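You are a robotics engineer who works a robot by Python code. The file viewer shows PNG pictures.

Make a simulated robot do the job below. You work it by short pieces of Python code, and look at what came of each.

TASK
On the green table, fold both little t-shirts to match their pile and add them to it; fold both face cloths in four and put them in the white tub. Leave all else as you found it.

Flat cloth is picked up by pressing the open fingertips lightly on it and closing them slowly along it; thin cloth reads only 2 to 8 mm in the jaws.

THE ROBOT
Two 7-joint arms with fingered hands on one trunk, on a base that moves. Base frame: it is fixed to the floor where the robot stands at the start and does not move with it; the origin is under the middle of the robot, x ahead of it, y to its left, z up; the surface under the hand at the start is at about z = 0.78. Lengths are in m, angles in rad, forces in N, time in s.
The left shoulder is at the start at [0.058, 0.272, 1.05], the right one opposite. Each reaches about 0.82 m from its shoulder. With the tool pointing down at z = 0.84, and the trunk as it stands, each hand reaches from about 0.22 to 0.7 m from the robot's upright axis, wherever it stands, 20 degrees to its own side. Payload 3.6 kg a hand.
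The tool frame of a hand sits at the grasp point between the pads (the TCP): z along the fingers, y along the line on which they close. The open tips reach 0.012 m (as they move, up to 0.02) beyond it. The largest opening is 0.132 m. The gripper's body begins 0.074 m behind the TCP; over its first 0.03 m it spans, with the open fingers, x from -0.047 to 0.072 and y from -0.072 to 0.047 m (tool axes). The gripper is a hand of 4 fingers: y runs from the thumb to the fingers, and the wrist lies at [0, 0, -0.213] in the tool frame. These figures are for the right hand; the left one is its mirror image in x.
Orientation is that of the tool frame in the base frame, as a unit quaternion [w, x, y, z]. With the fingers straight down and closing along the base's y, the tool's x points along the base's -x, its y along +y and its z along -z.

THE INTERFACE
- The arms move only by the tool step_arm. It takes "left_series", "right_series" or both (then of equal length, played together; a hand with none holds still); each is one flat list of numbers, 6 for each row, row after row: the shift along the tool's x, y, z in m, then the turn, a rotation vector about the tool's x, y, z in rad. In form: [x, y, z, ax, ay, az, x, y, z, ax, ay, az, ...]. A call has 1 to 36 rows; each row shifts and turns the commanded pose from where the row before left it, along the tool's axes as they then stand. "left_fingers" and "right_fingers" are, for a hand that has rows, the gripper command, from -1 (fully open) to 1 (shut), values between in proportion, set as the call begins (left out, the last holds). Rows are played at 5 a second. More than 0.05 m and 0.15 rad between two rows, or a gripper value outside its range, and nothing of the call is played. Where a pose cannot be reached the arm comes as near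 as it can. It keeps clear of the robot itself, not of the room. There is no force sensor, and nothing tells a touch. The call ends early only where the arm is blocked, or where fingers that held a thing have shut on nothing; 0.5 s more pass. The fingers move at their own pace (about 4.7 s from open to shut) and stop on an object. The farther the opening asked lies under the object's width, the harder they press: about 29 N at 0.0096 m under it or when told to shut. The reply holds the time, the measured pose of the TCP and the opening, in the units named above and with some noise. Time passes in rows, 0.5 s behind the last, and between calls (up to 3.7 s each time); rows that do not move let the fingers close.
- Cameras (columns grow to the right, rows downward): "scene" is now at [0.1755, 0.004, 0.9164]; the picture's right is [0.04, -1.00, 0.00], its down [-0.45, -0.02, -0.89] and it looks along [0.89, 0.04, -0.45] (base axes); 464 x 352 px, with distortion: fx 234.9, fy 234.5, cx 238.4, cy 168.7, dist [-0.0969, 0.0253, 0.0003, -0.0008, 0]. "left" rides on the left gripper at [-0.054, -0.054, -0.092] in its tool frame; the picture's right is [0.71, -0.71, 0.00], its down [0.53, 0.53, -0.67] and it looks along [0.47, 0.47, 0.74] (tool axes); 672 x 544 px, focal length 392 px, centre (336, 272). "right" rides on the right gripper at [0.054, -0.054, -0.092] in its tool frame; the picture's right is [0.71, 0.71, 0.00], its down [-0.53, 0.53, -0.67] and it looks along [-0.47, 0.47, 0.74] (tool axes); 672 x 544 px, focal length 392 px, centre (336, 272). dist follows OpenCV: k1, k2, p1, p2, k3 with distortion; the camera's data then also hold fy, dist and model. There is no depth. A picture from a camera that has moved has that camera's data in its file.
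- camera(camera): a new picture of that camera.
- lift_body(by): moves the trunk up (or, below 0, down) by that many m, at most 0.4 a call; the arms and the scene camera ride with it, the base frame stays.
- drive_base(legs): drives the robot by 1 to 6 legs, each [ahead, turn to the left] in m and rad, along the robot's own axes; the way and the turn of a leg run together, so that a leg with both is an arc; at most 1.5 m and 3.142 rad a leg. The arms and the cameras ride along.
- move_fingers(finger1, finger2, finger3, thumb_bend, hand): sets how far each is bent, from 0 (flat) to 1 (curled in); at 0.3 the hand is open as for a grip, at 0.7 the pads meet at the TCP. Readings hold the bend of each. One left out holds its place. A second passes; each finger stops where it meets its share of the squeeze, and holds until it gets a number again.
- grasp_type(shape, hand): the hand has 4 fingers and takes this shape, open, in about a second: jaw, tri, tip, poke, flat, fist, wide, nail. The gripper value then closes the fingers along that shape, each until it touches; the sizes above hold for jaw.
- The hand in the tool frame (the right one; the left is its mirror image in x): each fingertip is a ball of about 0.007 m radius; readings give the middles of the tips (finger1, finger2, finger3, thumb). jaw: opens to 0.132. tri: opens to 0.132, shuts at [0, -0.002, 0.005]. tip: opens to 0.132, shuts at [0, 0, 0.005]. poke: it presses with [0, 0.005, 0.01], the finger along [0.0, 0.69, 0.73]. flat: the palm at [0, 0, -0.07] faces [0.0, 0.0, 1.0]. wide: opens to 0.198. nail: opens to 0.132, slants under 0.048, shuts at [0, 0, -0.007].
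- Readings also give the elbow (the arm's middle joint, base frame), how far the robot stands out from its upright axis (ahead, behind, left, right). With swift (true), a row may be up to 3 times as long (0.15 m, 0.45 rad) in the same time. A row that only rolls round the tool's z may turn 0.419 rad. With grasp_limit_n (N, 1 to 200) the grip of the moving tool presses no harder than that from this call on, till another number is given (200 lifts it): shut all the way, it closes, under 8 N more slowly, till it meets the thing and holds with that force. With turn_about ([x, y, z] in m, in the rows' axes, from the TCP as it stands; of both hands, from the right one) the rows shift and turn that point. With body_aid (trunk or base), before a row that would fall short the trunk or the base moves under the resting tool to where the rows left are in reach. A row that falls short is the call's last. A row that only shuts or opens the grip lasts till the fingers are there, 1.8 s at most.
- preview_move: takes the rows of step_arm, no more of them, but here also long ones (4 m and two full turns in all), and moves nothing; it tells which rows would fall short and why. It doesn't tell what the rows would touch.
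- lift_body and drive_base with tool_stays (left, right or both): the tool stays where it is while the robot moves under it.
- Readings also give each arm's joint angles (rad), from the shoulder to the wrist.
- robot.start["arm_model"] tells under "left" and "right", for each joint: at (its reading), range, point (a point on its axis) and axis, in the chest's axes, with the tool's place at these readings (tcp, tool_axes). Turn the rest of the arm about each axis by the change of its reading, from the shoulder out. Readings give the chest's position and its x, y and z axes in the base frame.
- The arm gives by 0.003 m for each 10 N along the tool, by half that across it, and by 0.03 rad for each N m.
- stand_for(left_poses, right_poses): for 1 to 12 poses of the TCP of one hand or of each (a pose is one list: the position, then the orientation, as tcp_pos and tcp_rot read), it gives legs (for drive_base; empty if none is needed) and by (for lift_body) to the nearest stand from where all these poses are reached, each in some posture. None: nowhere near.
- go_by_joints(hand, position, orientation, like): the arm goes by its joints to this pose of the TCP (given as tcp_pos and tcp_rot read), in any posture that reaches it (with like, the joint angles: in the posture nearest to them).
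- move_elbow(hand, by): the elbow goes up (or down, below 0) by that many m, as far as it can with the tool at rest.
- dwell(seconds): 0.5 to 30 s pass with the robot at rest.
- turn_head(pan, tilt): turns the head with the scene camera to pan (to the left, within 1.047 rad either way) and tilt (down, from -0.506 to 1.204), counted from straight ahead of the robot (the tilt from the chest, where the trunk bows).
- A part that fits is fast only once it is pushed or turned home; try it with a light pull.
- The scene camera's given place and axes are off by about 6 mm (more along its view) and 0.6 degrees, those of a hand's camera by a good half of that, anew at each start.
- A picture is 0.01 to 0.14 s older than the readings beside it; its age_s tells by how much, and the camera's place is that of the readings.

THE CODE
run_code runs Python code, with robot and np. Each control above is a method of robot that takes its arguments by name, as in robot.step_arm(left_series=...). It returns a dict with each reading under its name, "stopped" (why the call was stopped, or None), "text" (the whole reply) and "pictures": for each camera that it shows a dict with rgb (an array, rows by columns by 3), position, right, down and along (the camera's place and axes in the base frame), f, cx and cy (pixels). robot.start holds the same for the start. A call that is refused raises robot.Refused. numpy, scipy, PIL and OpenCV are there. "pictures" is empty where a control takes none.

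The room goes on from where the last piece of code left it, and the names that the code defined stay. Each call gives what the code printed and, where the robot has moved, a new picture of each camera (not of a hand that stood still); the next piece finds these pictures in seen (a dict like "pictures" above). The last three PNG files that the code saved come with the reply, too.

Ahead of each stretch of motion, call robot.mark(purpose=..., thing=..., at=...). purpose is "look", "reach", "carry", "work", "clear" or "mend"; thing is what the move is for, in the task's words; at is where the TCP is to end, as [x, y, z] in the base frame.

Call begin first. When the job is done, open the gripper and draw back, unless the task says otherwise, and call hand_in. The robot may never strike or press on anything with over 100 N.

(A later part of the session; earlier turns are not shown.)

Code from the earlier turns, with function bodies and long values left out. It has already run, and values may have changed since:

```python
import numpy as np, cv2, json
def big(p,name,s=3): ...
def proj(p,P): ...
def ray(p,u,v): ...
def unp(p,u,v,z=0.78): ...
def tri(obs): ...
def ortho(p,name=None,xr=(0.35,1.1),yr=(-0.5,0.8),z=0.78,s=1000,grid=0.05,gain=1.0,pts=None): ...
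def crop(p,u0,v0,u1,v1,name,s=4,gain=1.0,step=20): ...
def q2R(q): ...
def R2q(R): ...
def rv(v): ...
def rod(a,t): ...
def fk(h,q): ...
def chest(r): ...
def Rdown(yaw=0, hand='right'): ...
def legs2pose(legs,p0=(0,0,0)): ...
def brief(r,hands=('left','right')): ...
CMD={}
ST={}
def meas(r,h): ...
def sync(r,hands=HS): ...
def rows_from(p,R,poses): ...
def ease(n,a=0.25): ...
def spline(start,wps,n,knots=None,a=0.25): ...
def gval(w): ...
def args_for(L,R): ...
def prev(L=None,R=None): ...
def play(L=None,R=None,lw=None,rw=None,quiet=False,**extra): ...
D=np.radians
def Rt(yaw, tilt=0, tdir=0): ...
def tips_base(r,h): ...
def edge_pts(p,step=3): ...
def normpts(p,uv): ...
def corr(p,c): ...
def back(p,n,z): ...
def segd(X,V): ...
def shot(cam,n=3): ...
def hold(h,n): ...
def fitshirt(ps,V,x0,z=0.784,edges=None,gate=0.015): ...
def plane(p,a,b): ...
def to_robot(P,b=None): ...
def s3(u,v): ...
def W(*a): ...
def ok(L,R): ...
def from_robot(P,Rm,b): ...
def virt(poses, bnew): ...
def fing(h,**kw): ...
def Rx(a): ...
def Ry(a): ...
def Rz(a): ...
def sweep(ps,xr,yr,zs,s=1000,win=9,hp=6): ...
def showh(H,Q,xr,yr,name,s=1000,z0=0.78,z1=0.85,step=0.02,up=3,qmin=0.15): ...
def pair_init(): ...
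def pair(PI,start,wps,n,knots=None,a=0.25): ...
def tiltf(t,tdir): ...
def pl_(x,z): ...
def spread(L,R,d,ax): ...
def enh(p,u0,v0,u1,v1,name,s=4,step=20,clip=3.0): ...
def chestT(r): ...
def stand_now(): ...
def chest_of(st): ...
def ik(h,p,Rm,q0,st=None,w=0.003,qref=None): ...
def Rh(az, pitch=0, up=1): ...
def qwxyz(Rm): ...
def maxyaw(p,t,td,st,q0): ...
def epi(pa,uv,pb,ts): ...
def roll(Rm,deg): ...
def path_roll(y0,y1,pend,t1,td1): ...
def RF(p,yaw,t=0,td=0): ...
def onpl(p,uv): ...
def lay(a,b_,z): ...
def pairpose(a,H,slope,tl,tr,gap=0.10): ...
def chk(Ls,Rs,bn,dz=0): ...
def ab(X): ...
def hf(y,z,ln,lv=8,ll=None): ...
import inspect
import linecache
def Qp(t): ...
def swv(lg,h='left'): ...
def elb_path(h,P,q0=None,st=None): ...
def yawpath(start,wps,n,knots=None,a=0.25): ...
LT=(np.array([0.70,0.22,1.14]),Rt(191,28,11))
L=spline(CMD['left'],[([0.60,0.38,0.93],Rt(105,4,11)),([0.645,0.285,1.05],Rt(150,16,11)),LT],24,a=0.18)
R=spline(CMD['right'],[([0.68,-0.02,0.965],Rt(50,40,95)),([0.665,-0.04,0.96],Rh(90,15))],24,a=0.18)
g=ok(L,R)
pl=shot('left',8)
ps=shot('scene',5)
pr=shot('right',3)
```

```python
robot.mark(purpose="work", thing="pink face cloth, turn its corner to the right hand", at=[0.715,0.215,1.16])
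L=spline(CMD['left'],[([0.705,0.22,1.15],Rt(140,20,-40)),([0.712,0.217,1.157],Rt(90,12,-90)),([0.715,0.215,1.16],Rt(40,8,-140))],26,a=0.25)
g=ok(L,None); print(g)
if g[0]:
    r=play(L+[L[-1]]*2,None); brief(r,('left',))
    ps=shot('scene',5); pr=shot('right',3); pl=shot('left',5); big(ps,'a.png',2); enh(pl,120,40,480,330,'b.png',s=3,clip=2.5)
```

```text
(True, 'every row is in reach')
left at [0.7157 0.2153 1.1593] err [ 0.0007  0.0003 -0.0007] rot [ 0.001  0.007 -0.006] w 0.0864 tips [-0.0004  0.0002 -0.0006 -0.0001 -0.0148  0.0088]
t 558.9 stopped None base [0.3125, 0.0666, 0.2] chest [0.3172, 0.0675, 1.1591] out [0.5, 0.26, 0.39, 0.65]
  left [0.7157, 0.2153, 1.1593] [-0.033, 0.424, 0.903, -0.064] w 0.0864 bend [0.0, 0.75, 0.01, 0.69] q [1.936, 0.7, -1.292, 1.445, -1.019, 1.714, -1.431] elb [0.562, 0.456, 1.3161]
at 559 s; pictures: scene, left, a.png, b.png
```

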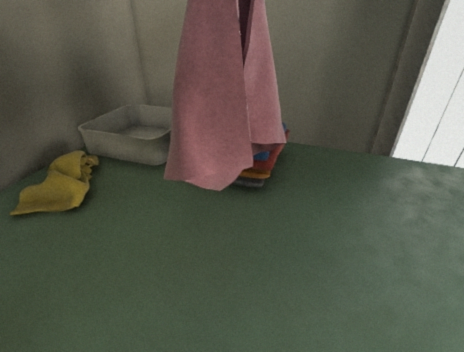

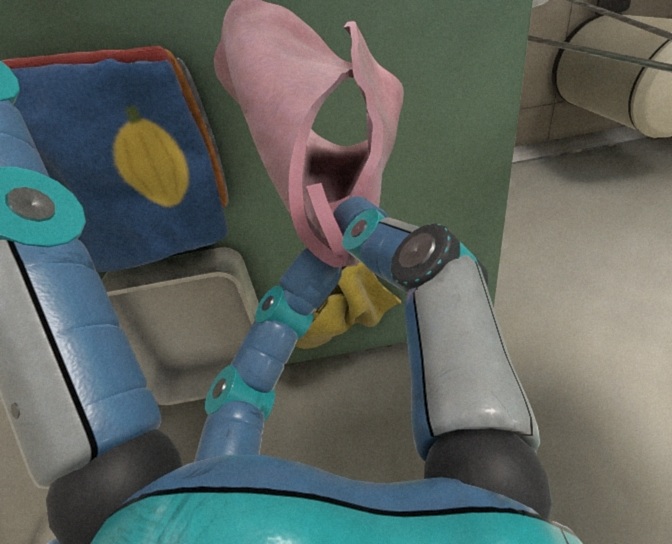

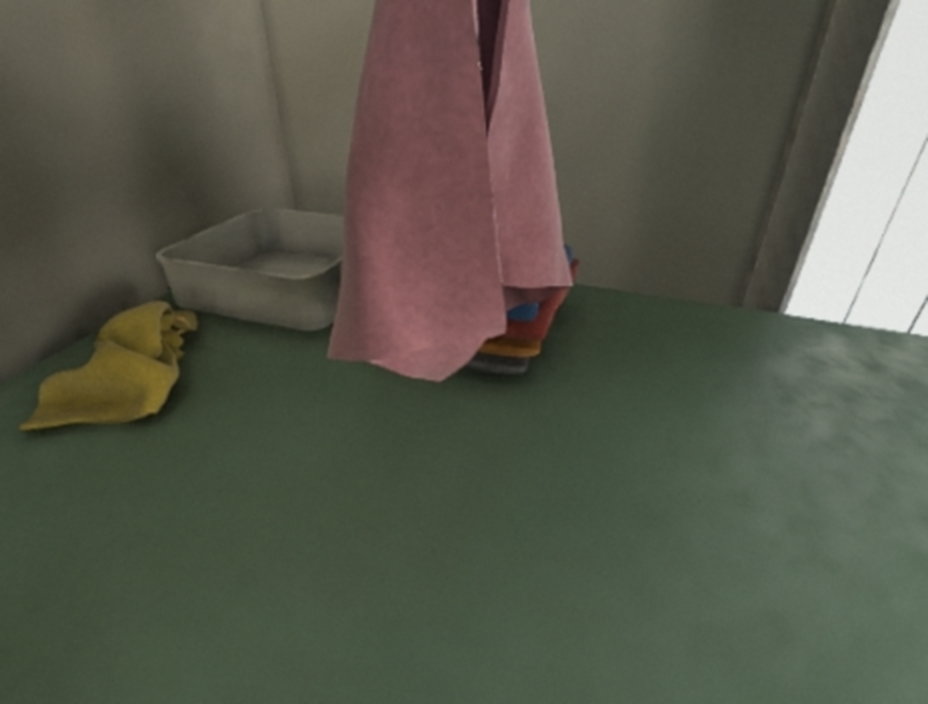

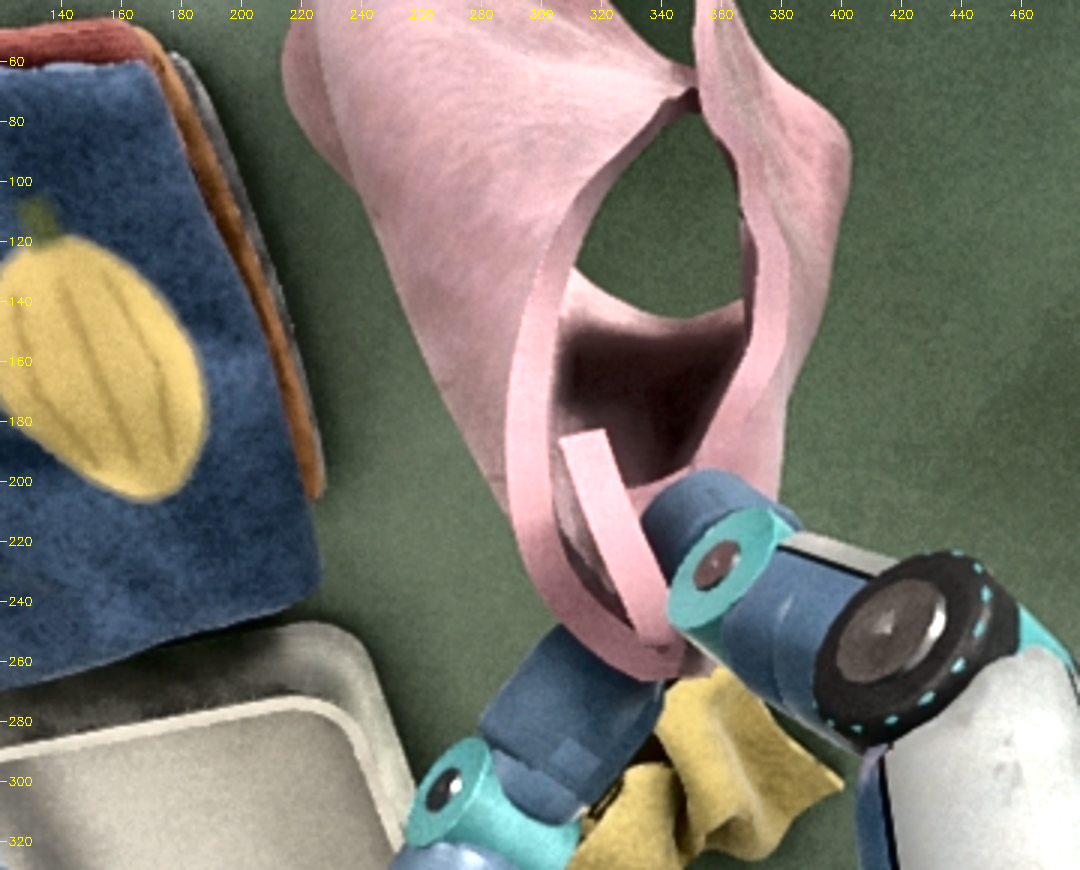

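```python
ps=shot('scene',5); pr=shot('right',4); pl=shot('left',5)
big(pr,'a.png',2); enh(pl,200,0,440,160,'b.png',s=5,clip=2.5); enh(ps,150,60,310,210,'c.png',s=6,step=10)
print(tri([(ps,252.5,167),(pl,346,25)]))
```

```text
(array([0.6752, 0.1691, 0.9282]), [array([-0.9, -0.1]), array([-0.4, -1.4])])
at 559 s; pictures: a.png, b.png, c.png
```

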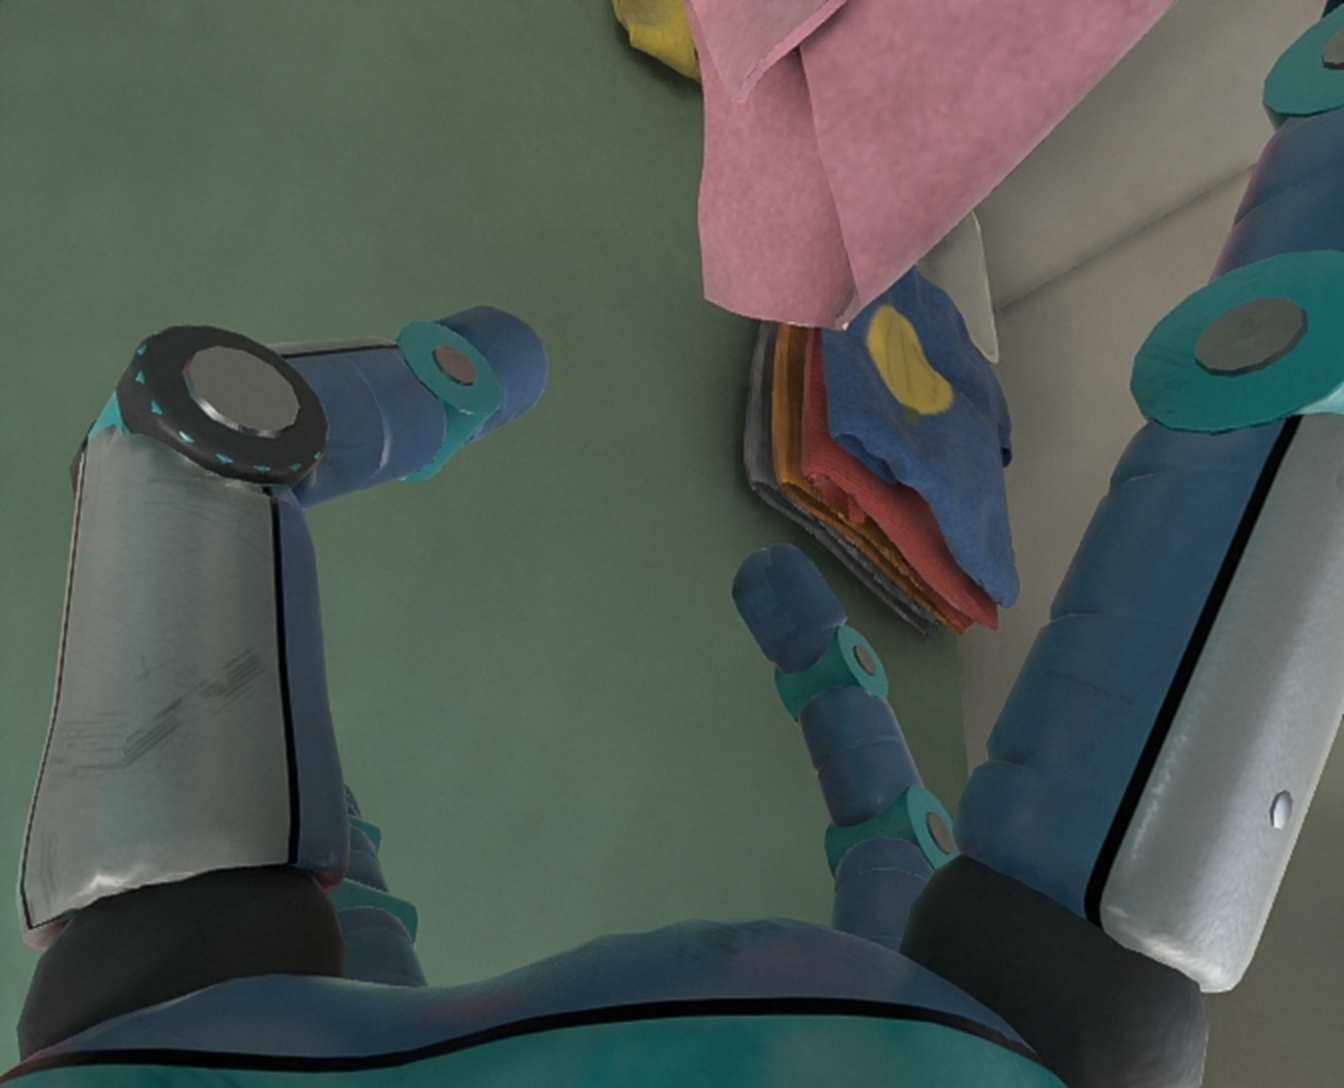

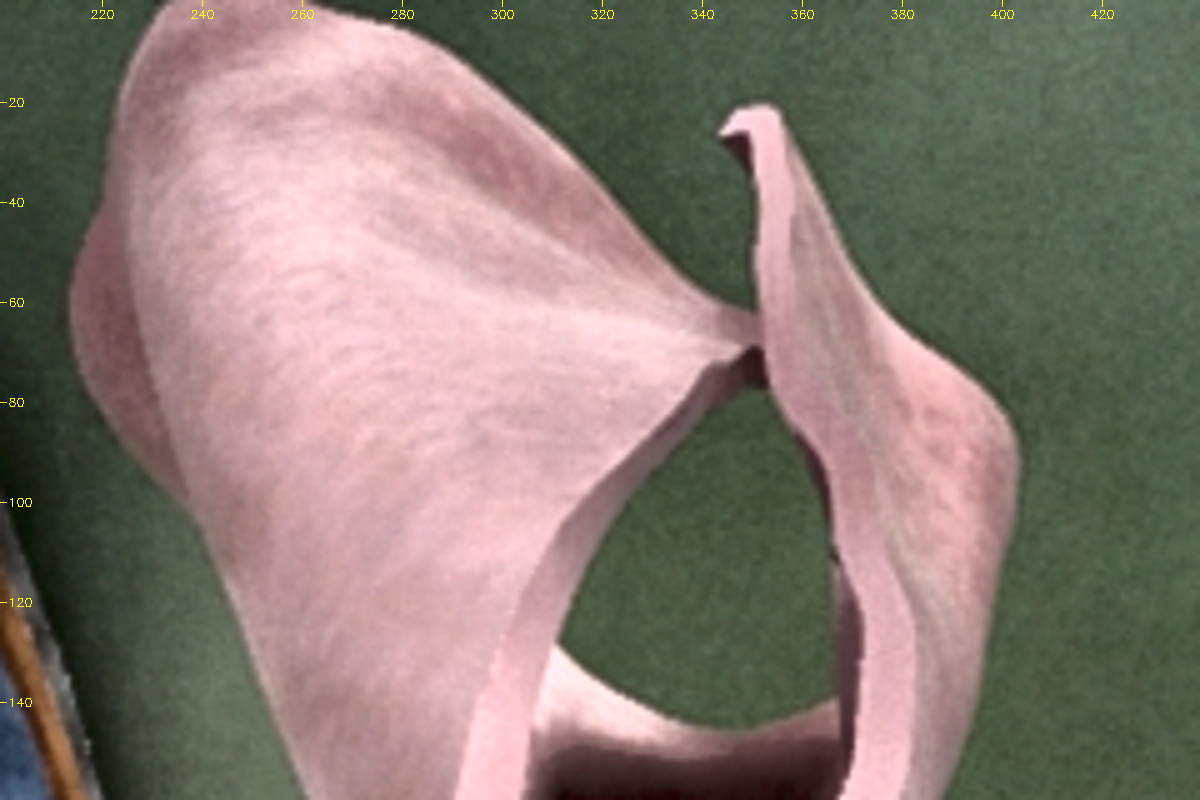

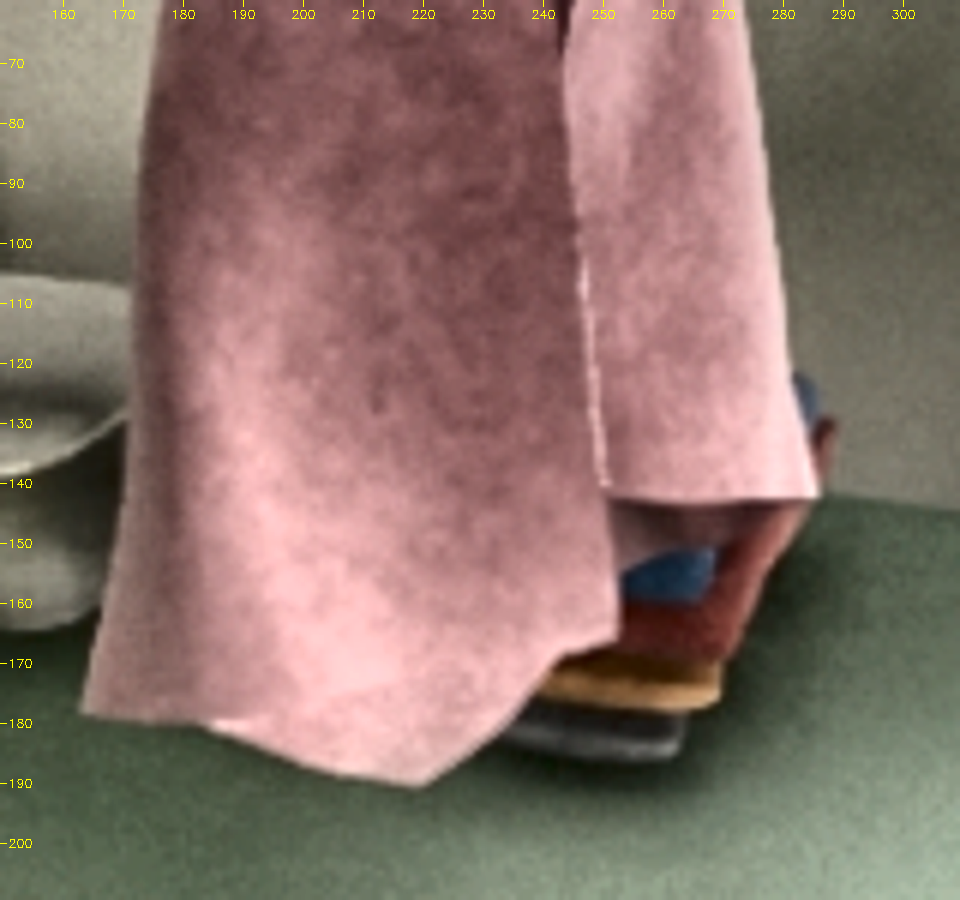

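```python
print('B',tri([(ps,252.5,166),(pl,345,25),(pr,370,50)]))
print('B lower edge bend',tri([(ps,220,190),(pl,402,88)]), tri([(ps,242,169),(pl,373,60)]))
print('D bulge',tri([(ps,286,142),(pr,423,163)]),tri([(ps,286,142),(pr,423,163),(pl,250,0)]))
print('D edge',tri([(ps,251,141.5),(pr,402,24)]), tri([(pl,350,62),(pr,402,24)]))
for uv in [(350,62),(335,52),(320,35),(300,16),(280,5),(350,70)]: print('D',uv,unp(pl,*uv,0.935))
for uv in [(354,21),(362,38),(372,58),(385,70),(400,82)]: print('B',uv,unp(pl,*uv,0.925))
for t in (0.95,0.97,1.0):
    print(t,[ (unp(ps,u,v,t)).round(3) for u,v in [(250,141),(248,120),(246,100),(244,75)]])
```

```text
B (array([0.676 , 0.1691, 0.9313]), [array([-0.6, -2. ]), array([ 0.1, -0.8]), array([-2.7,  1.3])])
B lower edge bend (array([0.636 , 0.2036, 0.9219]), [array([-14.9,  -4.5]), array([ -5.1, -19.7])]) (array([0.6593, 0.1842, 0.9342]), [array([-9.4, -2.3]), array([ -3.5, -14.2])])
D bulge (array([0.7608, 0.147 , 0.9199]), [array([0. , 1.9]), array([ 3.3, -1.1])]) (array([0.7491, 0.1448, 0.9238]), [array([0.5, 3.2]), array([ -1.8, -12.4]), array([-13.3,  -5.4])])
D edge (array([0.6788, 0.1721, 0.9568]), [array([ 0. , -1.5]), array([-2.2,  0.9])]) (array([0.6801, 0.1893, 0.9542]), [array([-4.3, -0.9]), array([-2. , -4.6])])
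D (350, 62) [0.6747 0.1931 0.935 ]
D (335, 52) [0.6853 0.1854 0.935 ]
D (320, 35) [0.695  0.1736 0.935 ]
D (300, 16) [0.7076 0.1608 0.935 ]
D (280, 5) [0.7203 0.1532 0.935 ]
D (350, 70) [0.6751 0.1985 0.935 ]
B (354, 21) [0.6686 0.1683 0.925 ]
B (362, 38) [0.6633 0.1797 0.925 ]
B (372, 58) [0.6562 0.1938 0.925 ]
B (385, 70) [0.6462 0.2033 0.925 ]
B (400, 82) [0.6342 0.2133 0.925 ]
0.95 [array([0.69 , 0.176, 0.95 ]), array([0.749, 0.198, 0.95 ]), array([0.837, 0.229, 0.95 ]), array([1.048, 0.304, 0.95 ])]
0.97 [array([0.649, 0.164, 0.97 ]), array([0.698, 0.182, 0.97 ]), array([0.769, 0.207, 0.97 ]), array([0.94 , 0.268, 0.97 ])]
1.0 [array([0.588, 0.147, 1.   ]), array([0.62 , 0.158, 1.   ]), array([0.666, 0.174, 1.   ]), array([0.778, 0.214, 1.   ])]
at 559 s; pictures: none, as the robot has not moved
```

```python
Rg=Rh(82,10); G=np.array([0.665,0.184,0.945])
robot.mark(purpose='reach',thing='pink face cloth, second corner',at=G.tolist())
R=spline(CMD['right'],[((0.668,0.145,0.949),Rg)],13)
g=ok(None,R+spline(R[-1],[(G,Rg)],4)); print(g)
if g[0]:
    r=play(None,R,rw=0.032); brief(r,('right',))
    ps=shot('scene',4); pr=shot('right',4); pl=shot('left',4)
    enh(pr,200,60,500,360,'a.png',s=3,clip=2.0); enh(pl,200,0,440,160,'b.png',s=4,clip=2.5)
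    print(proj(pr,[[0.676,0.169,0.93],G]),tips_base(r,'right'),proj(pl,tips_base(r,'right')))
```

```text
(True, 'every row is in reach')
right at [0.6685 0.144  0.9495] err [ 0.0005 -0.001   0.0005] rot [0.004 0.004 0.005] w 0.0323 tips [-0.0004  0.023   0.0047 -0.0005 -0.0229  0.0048]
t 562.1 stopped None base [0.3125, 0.0666, 0.2] chest [0.3172, 0.0674, 1.1591] out [0.5, 0.26, 0.39, 0.54]
  right [0.6685, 0.144, 0.9495] [-0.425, 0.577, 0.502, 0.484] w 0.0323 bend [0.06, 0.61, 0.06, 0.61] q [1.044, 0.906, -1.545, 2.206, 2.377, 0.363, 0.302] elb [0.6751, -0.3369, 1.0782]
[[303.8824 240.0196]
 [310.2965 174.7811]] [[0.6696 0.1508 1.0459]
 [0.6919 0.1454 0.9482]
 [0.6653 0.1194 0.8564]
 [0.6464 0.1517 0.9483]] [[387.3356  -4.6935]
 [321.4977 -13.7661]
 [342.0632 -57.8691]
 [390.8181 -10.0363]]
at 562 s; pictures: scene, right, a.png, b.png
```

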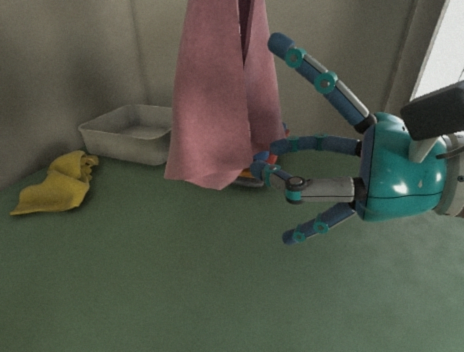

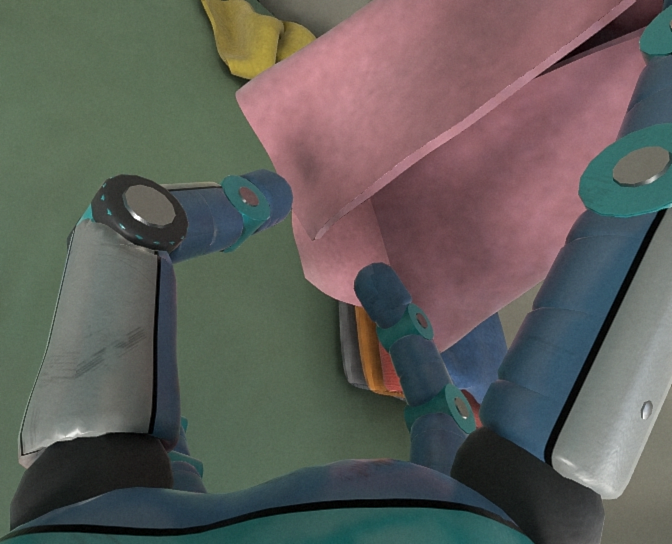

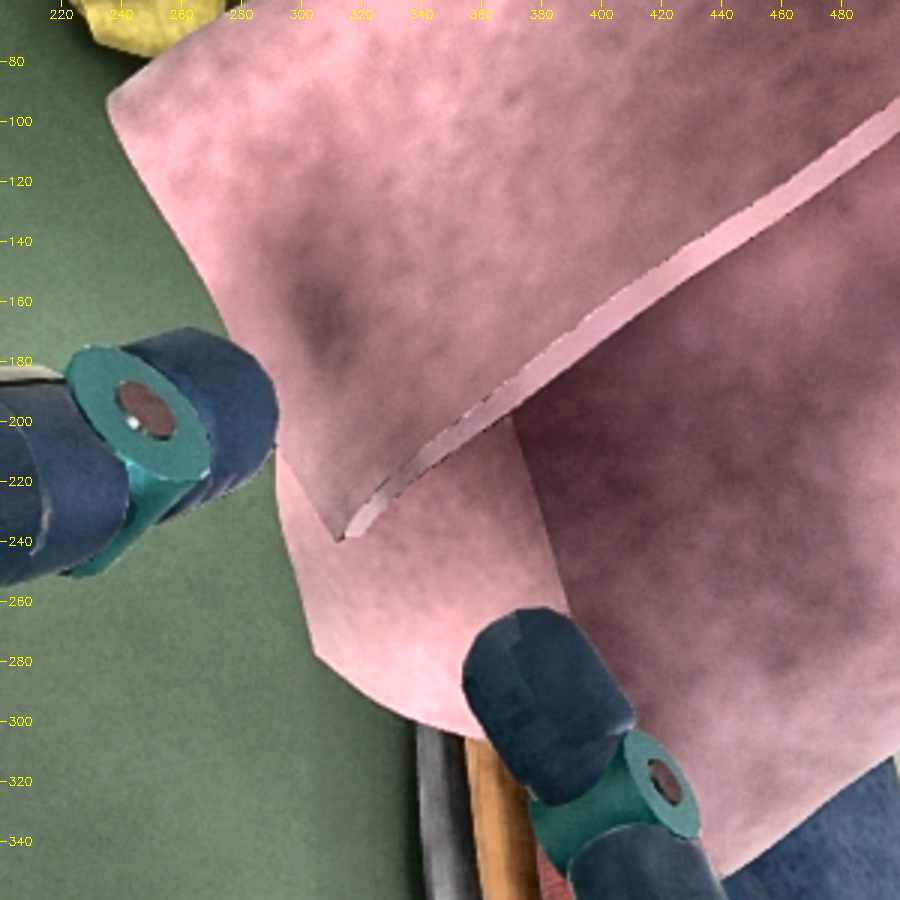

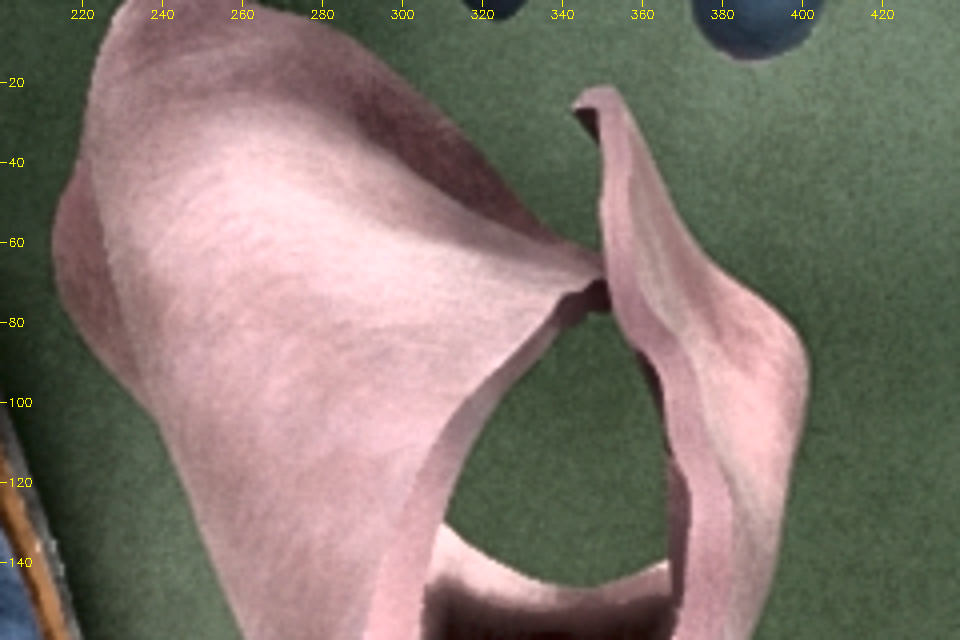

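```python
G=np.array([0.667,0.182,0.945])
R=spline(CMD['right'],[((0.6705,0.166,0.947),Rg),(G,Rg)],7)
r=play(None,R)
pl=shot('left',3); enh(pl,200,0,440,160,'a.png',s=4,clip=2.5)
pr=shot('right',3); enh(pr,200,100,500,360,'b.png',s=3,clip=2.0)
```

```text
right at [0.667  0.1815 0.9453] err [ 0.     -0.0005  0.0003] rot [0.004 0.004 0.005] w 0.0323 tips [-0.0004  0.023   0.0047 -0.0005 -0.0229  0.0048]
at 564 s; pictures: scene, right, a.png, b.png
```

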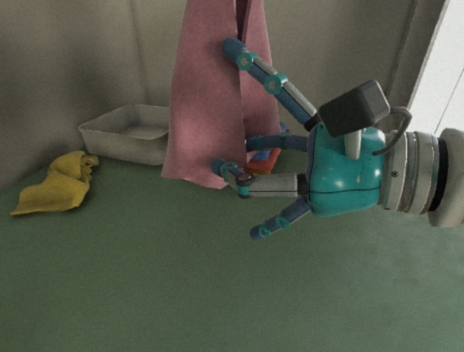

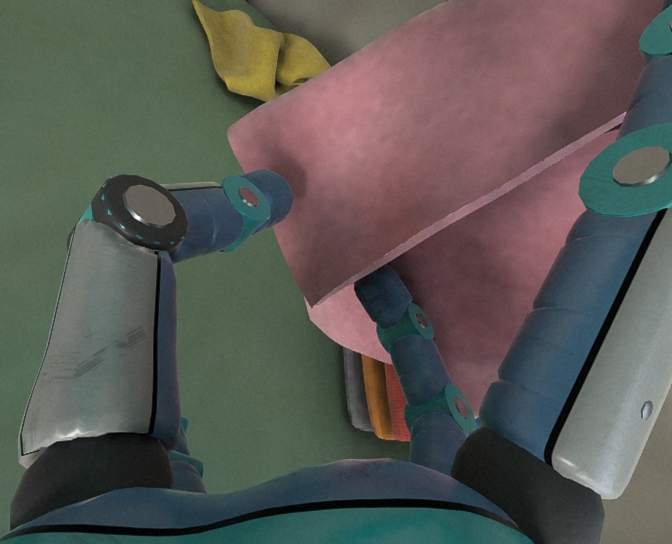

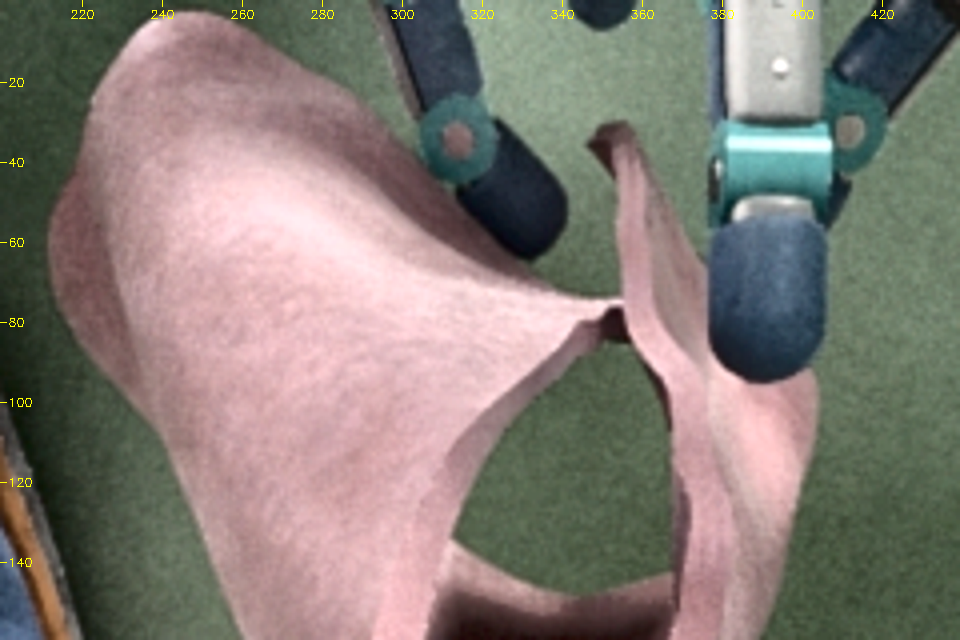

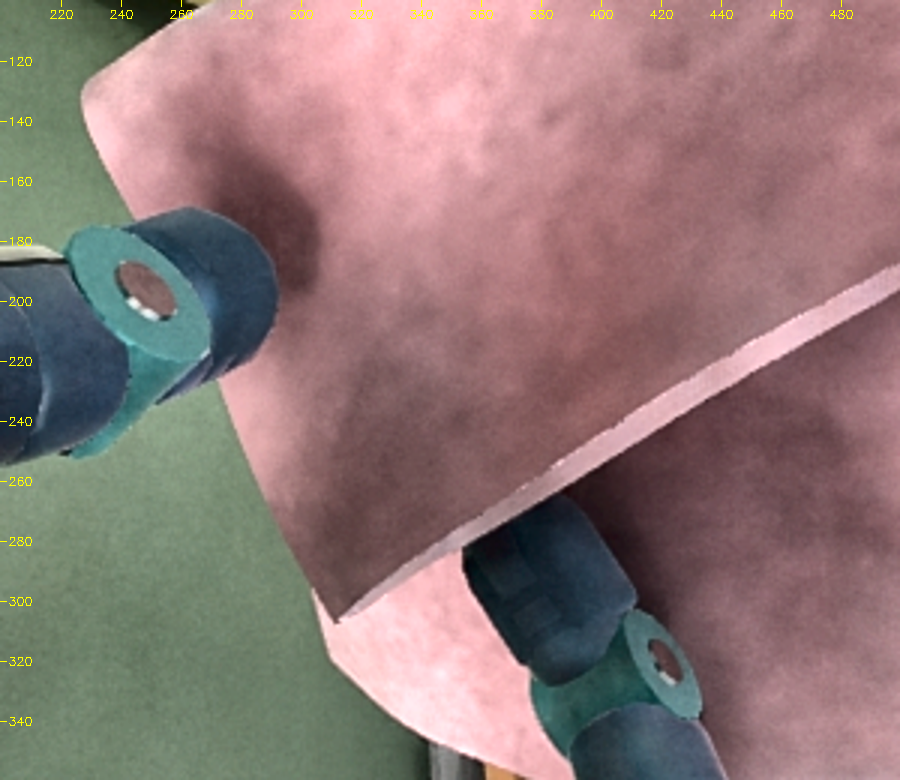

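```python
r=play(None,spline(CMD['right'],[(G+[-0.001,0.004,0],Rg)],2))
r=fing('right',finger1=0.0,finger2=0.76,finger3=0.0,thumb_bend=0.76)
pl=shot('left',3); enh(pl,200,0,440,160,'a.png',s=4,clip=2.5)
pr=shot('right',3); enh(pr,200,100,500,360,'b.png',s=3,clip=2.0)
```

```text
right at [0.6665 0.185  0.9457] err [ 0.0005 -0.001   0.0007] rot [0.004 0.004 0.005] w 0.0323 tips [-0.0004  0.023   0.0047 -0.0005 -0.0229  0.0048]
right w 0.084 bend [0.02, 0.69, 0.02, 0.71] tips [[0.0979, -0.0002, -0.0107], [0.0001, 0.0089, 0.0041], [-0.0981, -0.0005, -0.011], [0.0002, -0.0045, 0.0035]] at [0.6664, 0.185, 0.9457] None
at 566 s; pictures: scene, right, a.png, b.png
```

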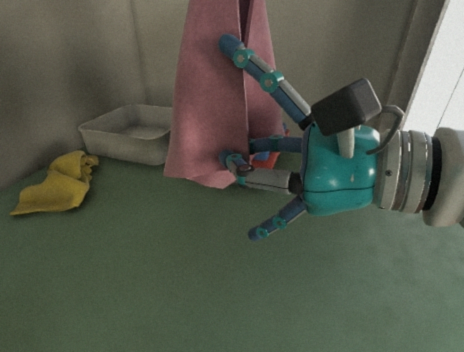

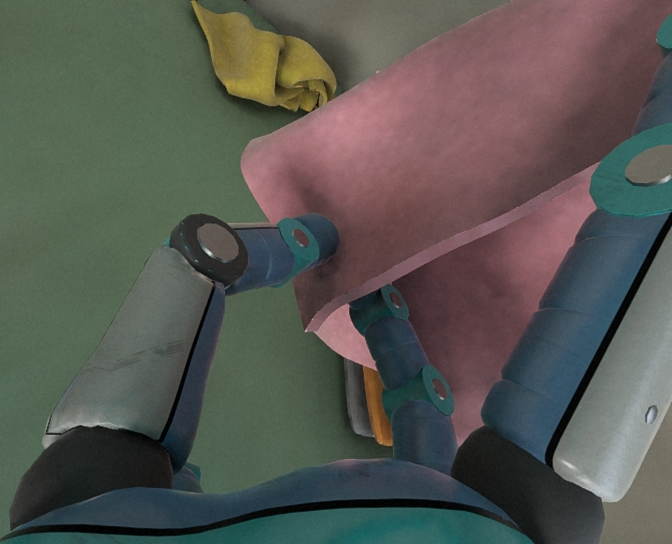

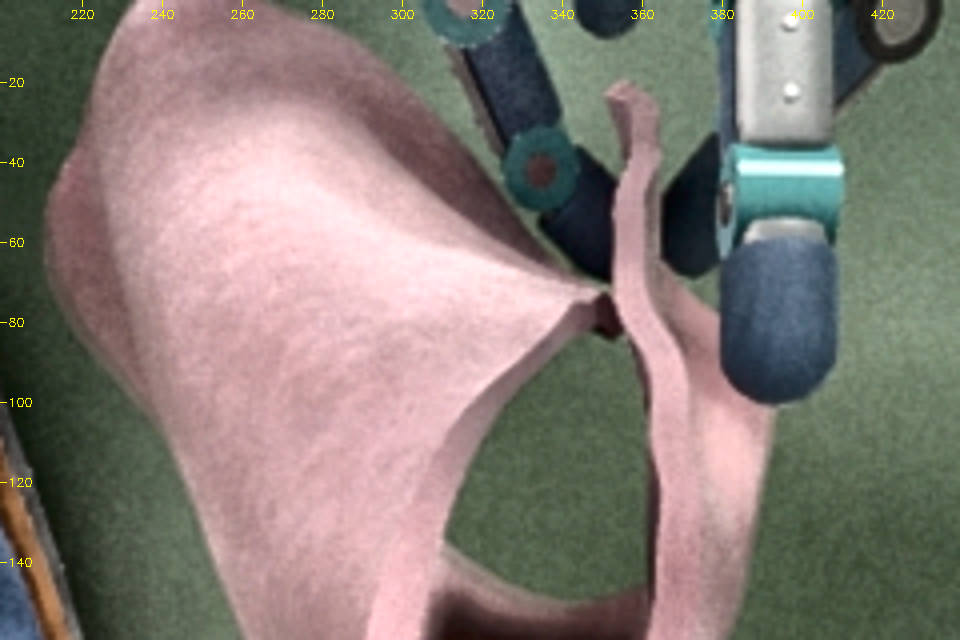

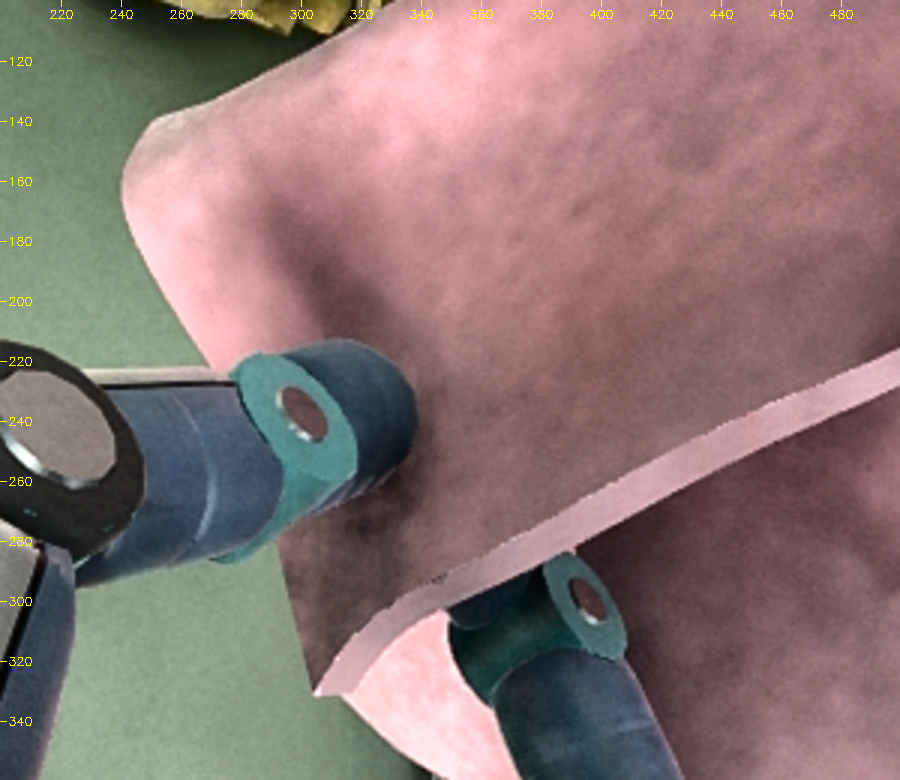

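```python
robot.mark(purpose='work',thing='pink face cloth, spread it between both hands',at=[0.72,0.02,1.07])
u=np.array([np.cos(D(101)),np.sin(D(101)),0]); fw=np.array([np.cos(D(11)),np.sin(D(11)),0]); ez=np.array([0,0,1.])
M=np.array([0.70,0.125,1.07]); sep=0.222
def ends(M,phi,sep): v=u*np.cos(D(phi))+ez*np.sin(D(phi)); return M+v*sep/2,M-v*sep/2
m0=(CMD['left'][0]+CMD['right'][0])/2
l1,r1=ends(m0*0.6+M*0.4+[0,0,0.005],56,0.215); l2,r2=ends(m0*0.25+M*0.75,27,0.215); l3,r3=ends(M,0,sep)
K=[0,0.36,0.7,1]
L=spline(CMD['left'],[(l1,Rt(105,4,-100)),(l2,Rt(155,5,11)),(l3,Rt(191,10,11))],27,knots=K,a=0.15)
R=spline(CMD['right'],[(r1,Rt(3,52,93)),(r2,Rt(8,26,85)),(r3,Rt(11,10,11))],27,knots=K,a=0.15)
print([round(float(np.linalg.norm(a[0]-b[0])),3) for a,b in zip(L,R)][::3])
g=ok(L,R); print(g)
if g[0]:
    r=play(L,R); brief(r)
    ps=shot('scene',4); big(ps,'a.png',2)
```

```text
[0.222, 0.216, 0.213, 0.215, 0.215, 0.215, 0.215, 0.217, 0.221]
(True, 'every row is in reach')
left at [0.6791 0.2344 1.0696] err [ 0.0003  0.0004 -0.0004] rot [-0.     0.004 -0.   ] w 0.0864 tips [-0.0004  0.0002 -0.0006 -0.0001 -0.0148  0.0088]
right at [0.7217 0.0154 1.0703] err [ 0.0005 -0.0006  0.0003] rot [ 0.004  0.006 -0.003] w 0.084 tips [ 0.0001  0.0089  0.0041  0.0002 -0.0045  0.0035]
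t 572.2 stopped None base [0.3124, 0.0666, 0.2] chest [0.3171, 0.0674, 1.1594] out [0.45, 0.26, 0.41, 0.41]
  left [0.6791, 0.2344, 1.0696] [-0.066, 0.769, -0.634, 0.054] w 0.0864 bend [0.0, 0.75, 0.01, 0.69] q [2.243, 0.822, -1.838, 1.997, -1.15, 1.103, 1.421] elb [0.5109, 0.4609, 1.388]
  right [0.7217, 0.0154, 1.0703] [0.052, 0.635, 0.768, 0.067] w 0.084 bend [0.02, 0.7, 0.01, 0.68] q [2.503, 0.831, -2.197, 2.068, 2.187, -0.862, 1.229] elb [0.6, -0.2221, 1.4361]
at 573 s; pictures: scene, right, left, a.png
```

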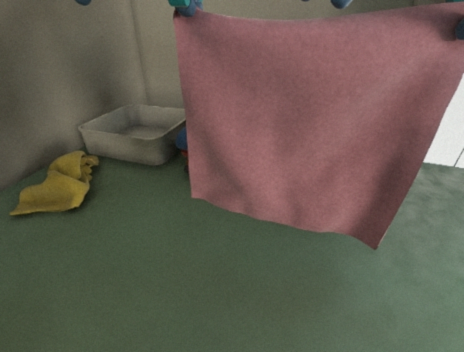

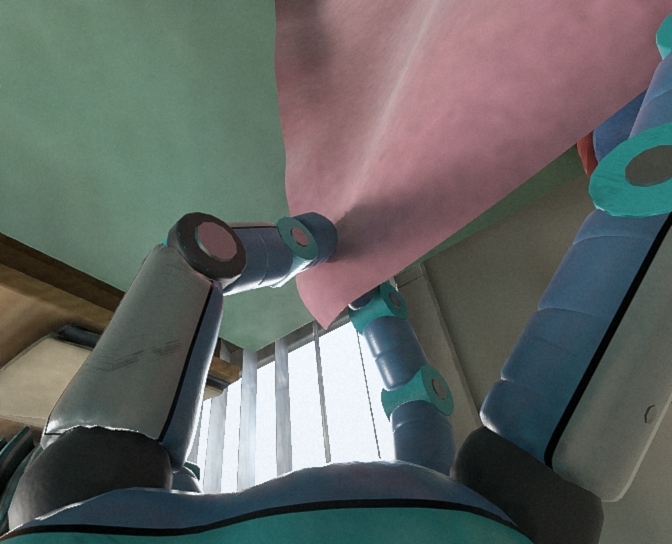

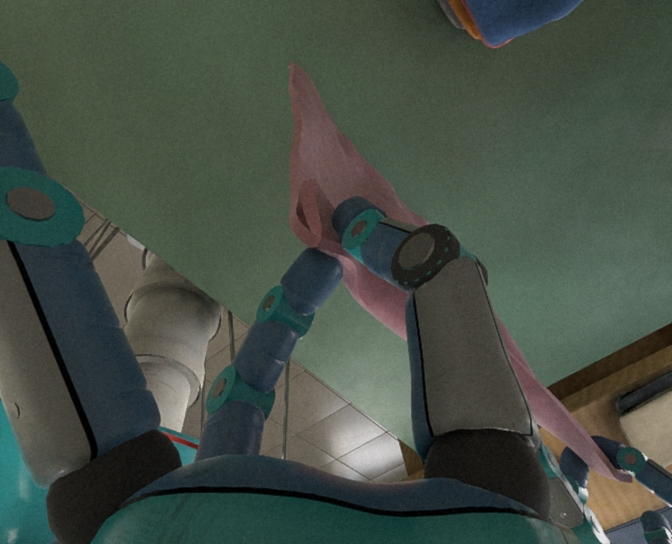

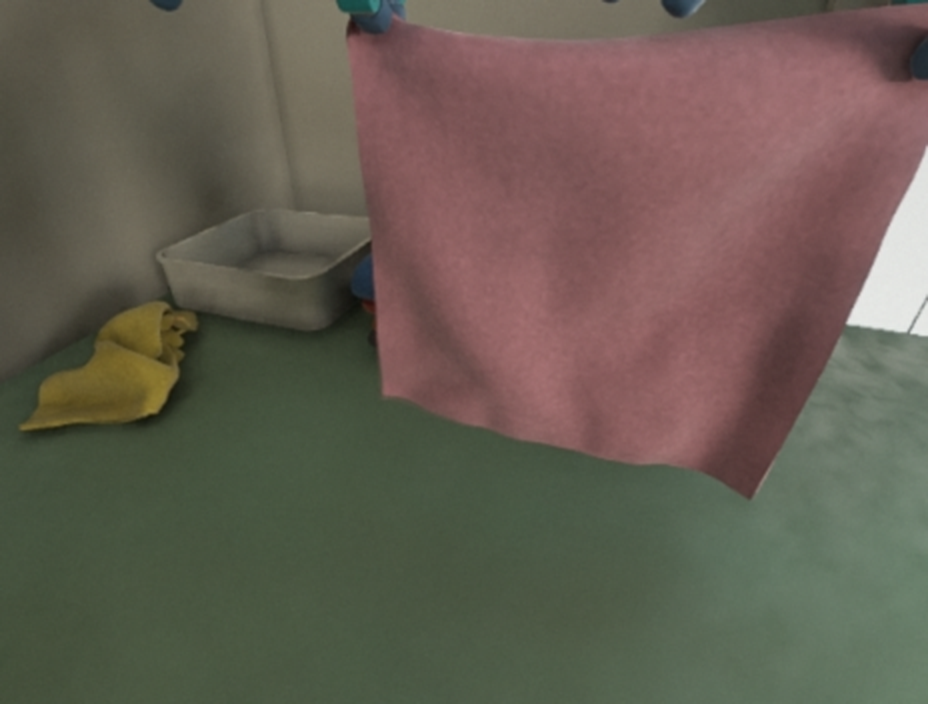

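```python
pl=shot('left',3); pr=shot('right',3)
Dl=tri([(ps,192,198),(pl,292,63)]); print('bottom left',Dl)
def onplane(p,uu,vv,P0,n):
    d=ray(p,uu,vv); 
    if isinstance(d,tuple): o,d=d
    else: o=np.array(p['position'])
    return o+d*((P0-o)@n)/(d@n)
for off in (-0.01,0,0.01):
    P0=M+fw*off
    print(off,[onplane(ps,a,b,P0,fw).round(3) for a,b in [(192,198),(376,249),(290,226),(174,14),(300,20)]])
print('B in tool',CMD['right'][1].T@(onplane(pr,326,329,CMD['right'][0]+CMD['right'][1][:,1]*0.002,CMD['right'][1][:,1])-CMD['right'][0]))
print('A tail in tool',CMD['left'][1].T@(onplane(pl,307,180,CMD['left'][0]-CMD['left'][1][:,1]*0.008,CMD['left'][1][:,1])-CMD['left'][0]))
print('A ridge in tool',CMD['left'][1].T@(onplane(pl,315,247,CMD['left'][0]-CMD['left'][1][:,1]*0.006,CMD['left'][1][:,1])-CMD['left'][0]))
enh(pl,260,150,400,300,'a.png',s=6)
```

```text
bottom left (array([0.6962, 0.2618, 0.8434]), [array([-1. ,  0.2]), array([1.8, 0.7])])
-0.01 [array([0.667, 0.241, 0.872]), array([0.712, 0.009, 0.819]), array([0.691, 0.12 , 0.844]), array([0.668, 0.239, 1.066]), array([0.687, 0.139, 1.063])]
0 [array([0.676, 0.247, 0.863]), array([0.724, 0.004, 0.808]), array([0.701, 0.12 , 0.834]), array([0.677, 0.245, 1.066]), array([0.697, 0.14 , 1.063])]
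0.01 [array([0.685, 0.253, 0.855]), array([ 0.735, -0.001,  0.797]), array([0.711, 0.121, 0.824]), array([0.686, 0.251, 1.067]), array([0.707, 0.141, 1.063])]
B in tool [-0.0005  0.002  -0.0259]
A tail in tool [-0.0167 -0.008   0.0267]
A ridge in tool [-0.0092 -0.006  -0.0018]
at 573 s; pictures: a.png
```

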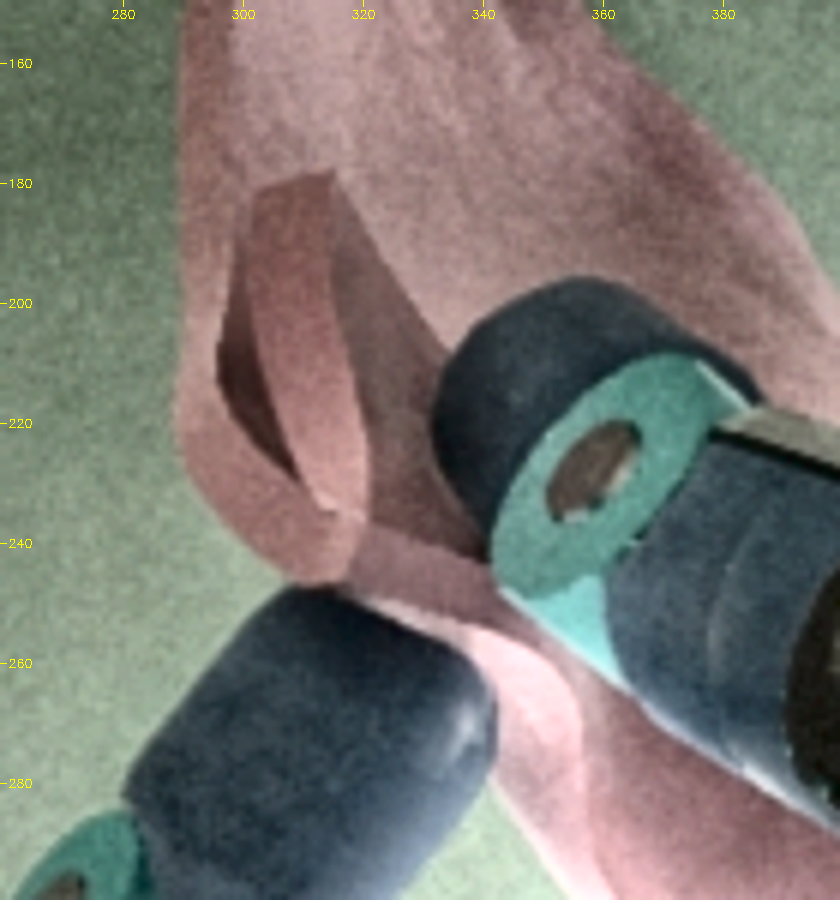

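```python
b=ST['r']['robot x, y, heading']; O=np.array([b[0],b[1],0.]); fw=np.array([np.cos(b[2]),np.sin(b[2]),0]); u=np.array([-fw[1],fw[0],0]); hd=np.degrees(b[2])
def FP(f,l,z): return O+fw*f+u*l+ez*z
def inv(P): P=np.array(P); return np.array([(P-O)@fw,(P-O)@u,P[2]])
print(inv(CMD['left'][0]),inv(CMD['right'][0]))
lL,lR=0.098,-0.125
robot.mark(purpose='work',thing='pink face cloth, lay its lower half and fold it in two',at=FP(0.30,lL,0.90).tolist())
K=[0,0.22,0.36,0.7,1]
L=spline(CMD['left'],[(FP(0.435,lL,1.035),Rt(hd+180,10,hd)),(FP(0.432,lL,1.005),Rt(hd+180,10,hd)),(FP(0.365,lL,0.94),Rt(hd+180,8,hd)),(FP(0.305,lL,0.892),Rt(hd+180,0,hd))],22,knots=K,a=0.2)
R=spline(CMD['right'],[(FP(0.435,lR,1.05),Rt(hd,10,hd)),(FP(0.432,lR,1.02),Rt(hd,10,hd)),(FP(0.362,lR,0.953),Rt(hd,8,hd)),(FP(0.30,lR,0.905),Rt(hd,0,hd))],22,knots=K,a=0.2)
g=ok(L,R); print(g)
L2=spline(L[-1],[(FP(0.40,lL,0.815),Rt(hd+180,0,hd))],8); R2=spline(R[-1],[(FP(0.415,lR,0.805),Rt(hd,-38,hd))],8)
print(ok(L+L2,R+R2))
if g[0]:
    r=play(L,R); brief(r)
    ps=shot('scene',4); pl=shot('left',3); pr=shot('right',3); big(ps,'a.png',2)
```

```text
[0.3924 0.0912 1.07  ] [ 0.3906 -0.1308  1.07  ]
(True, 'every row is in reach')
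(True, 'every row is in reach')
left at [0.5918 0.2233 0.892 ] err [-0.0001  0.0001 -0.    ] rot [ 0.002 -0.001 -0.   ] w 0.0864 tips [-0.0004  0.0002 -0.0006 -0.0001 -0.0148  0.0088]
right at [0.6315 0.0037 0.9051] err [0.0002 0.     0.0001] rot [ 0.    -0.003 -0.   ] w 0.084 tips [ 0.0001  0.0089  0.0041  0.0002 -0.0045  0.0035]
t 578.0 stopped None base [0.3125, 0.0666, 0.2] chest [0.3168, 0.0672, 1.1599] out [0.4, 0.26, 0.38, 0.35]
  left [0.5918, 0.2233, 0.892] [-0.001, 0.774, -0.633, 0.0] w 0.0864 bend [0.0, 0.75, 0.01, 0.69] q [1.977, 0.604, -2.021, 2.199, -1.538, 0.81, 1.843] elb [0.576, 0.4331, 1.305]
  right [0.6315, 0.0037, 0.9051] [0.001, 0.633, 0.774, 0.001] w 0.084 bend [0.02, 0.7, 0.01, 0.68] q [2.213, 0.565, -2.258, 2.272, 1.712, -0.546, 1.784] elb [0.6642, -0.149, 1.364]
at 578 s; pictures: scene, right, left, a.png
```

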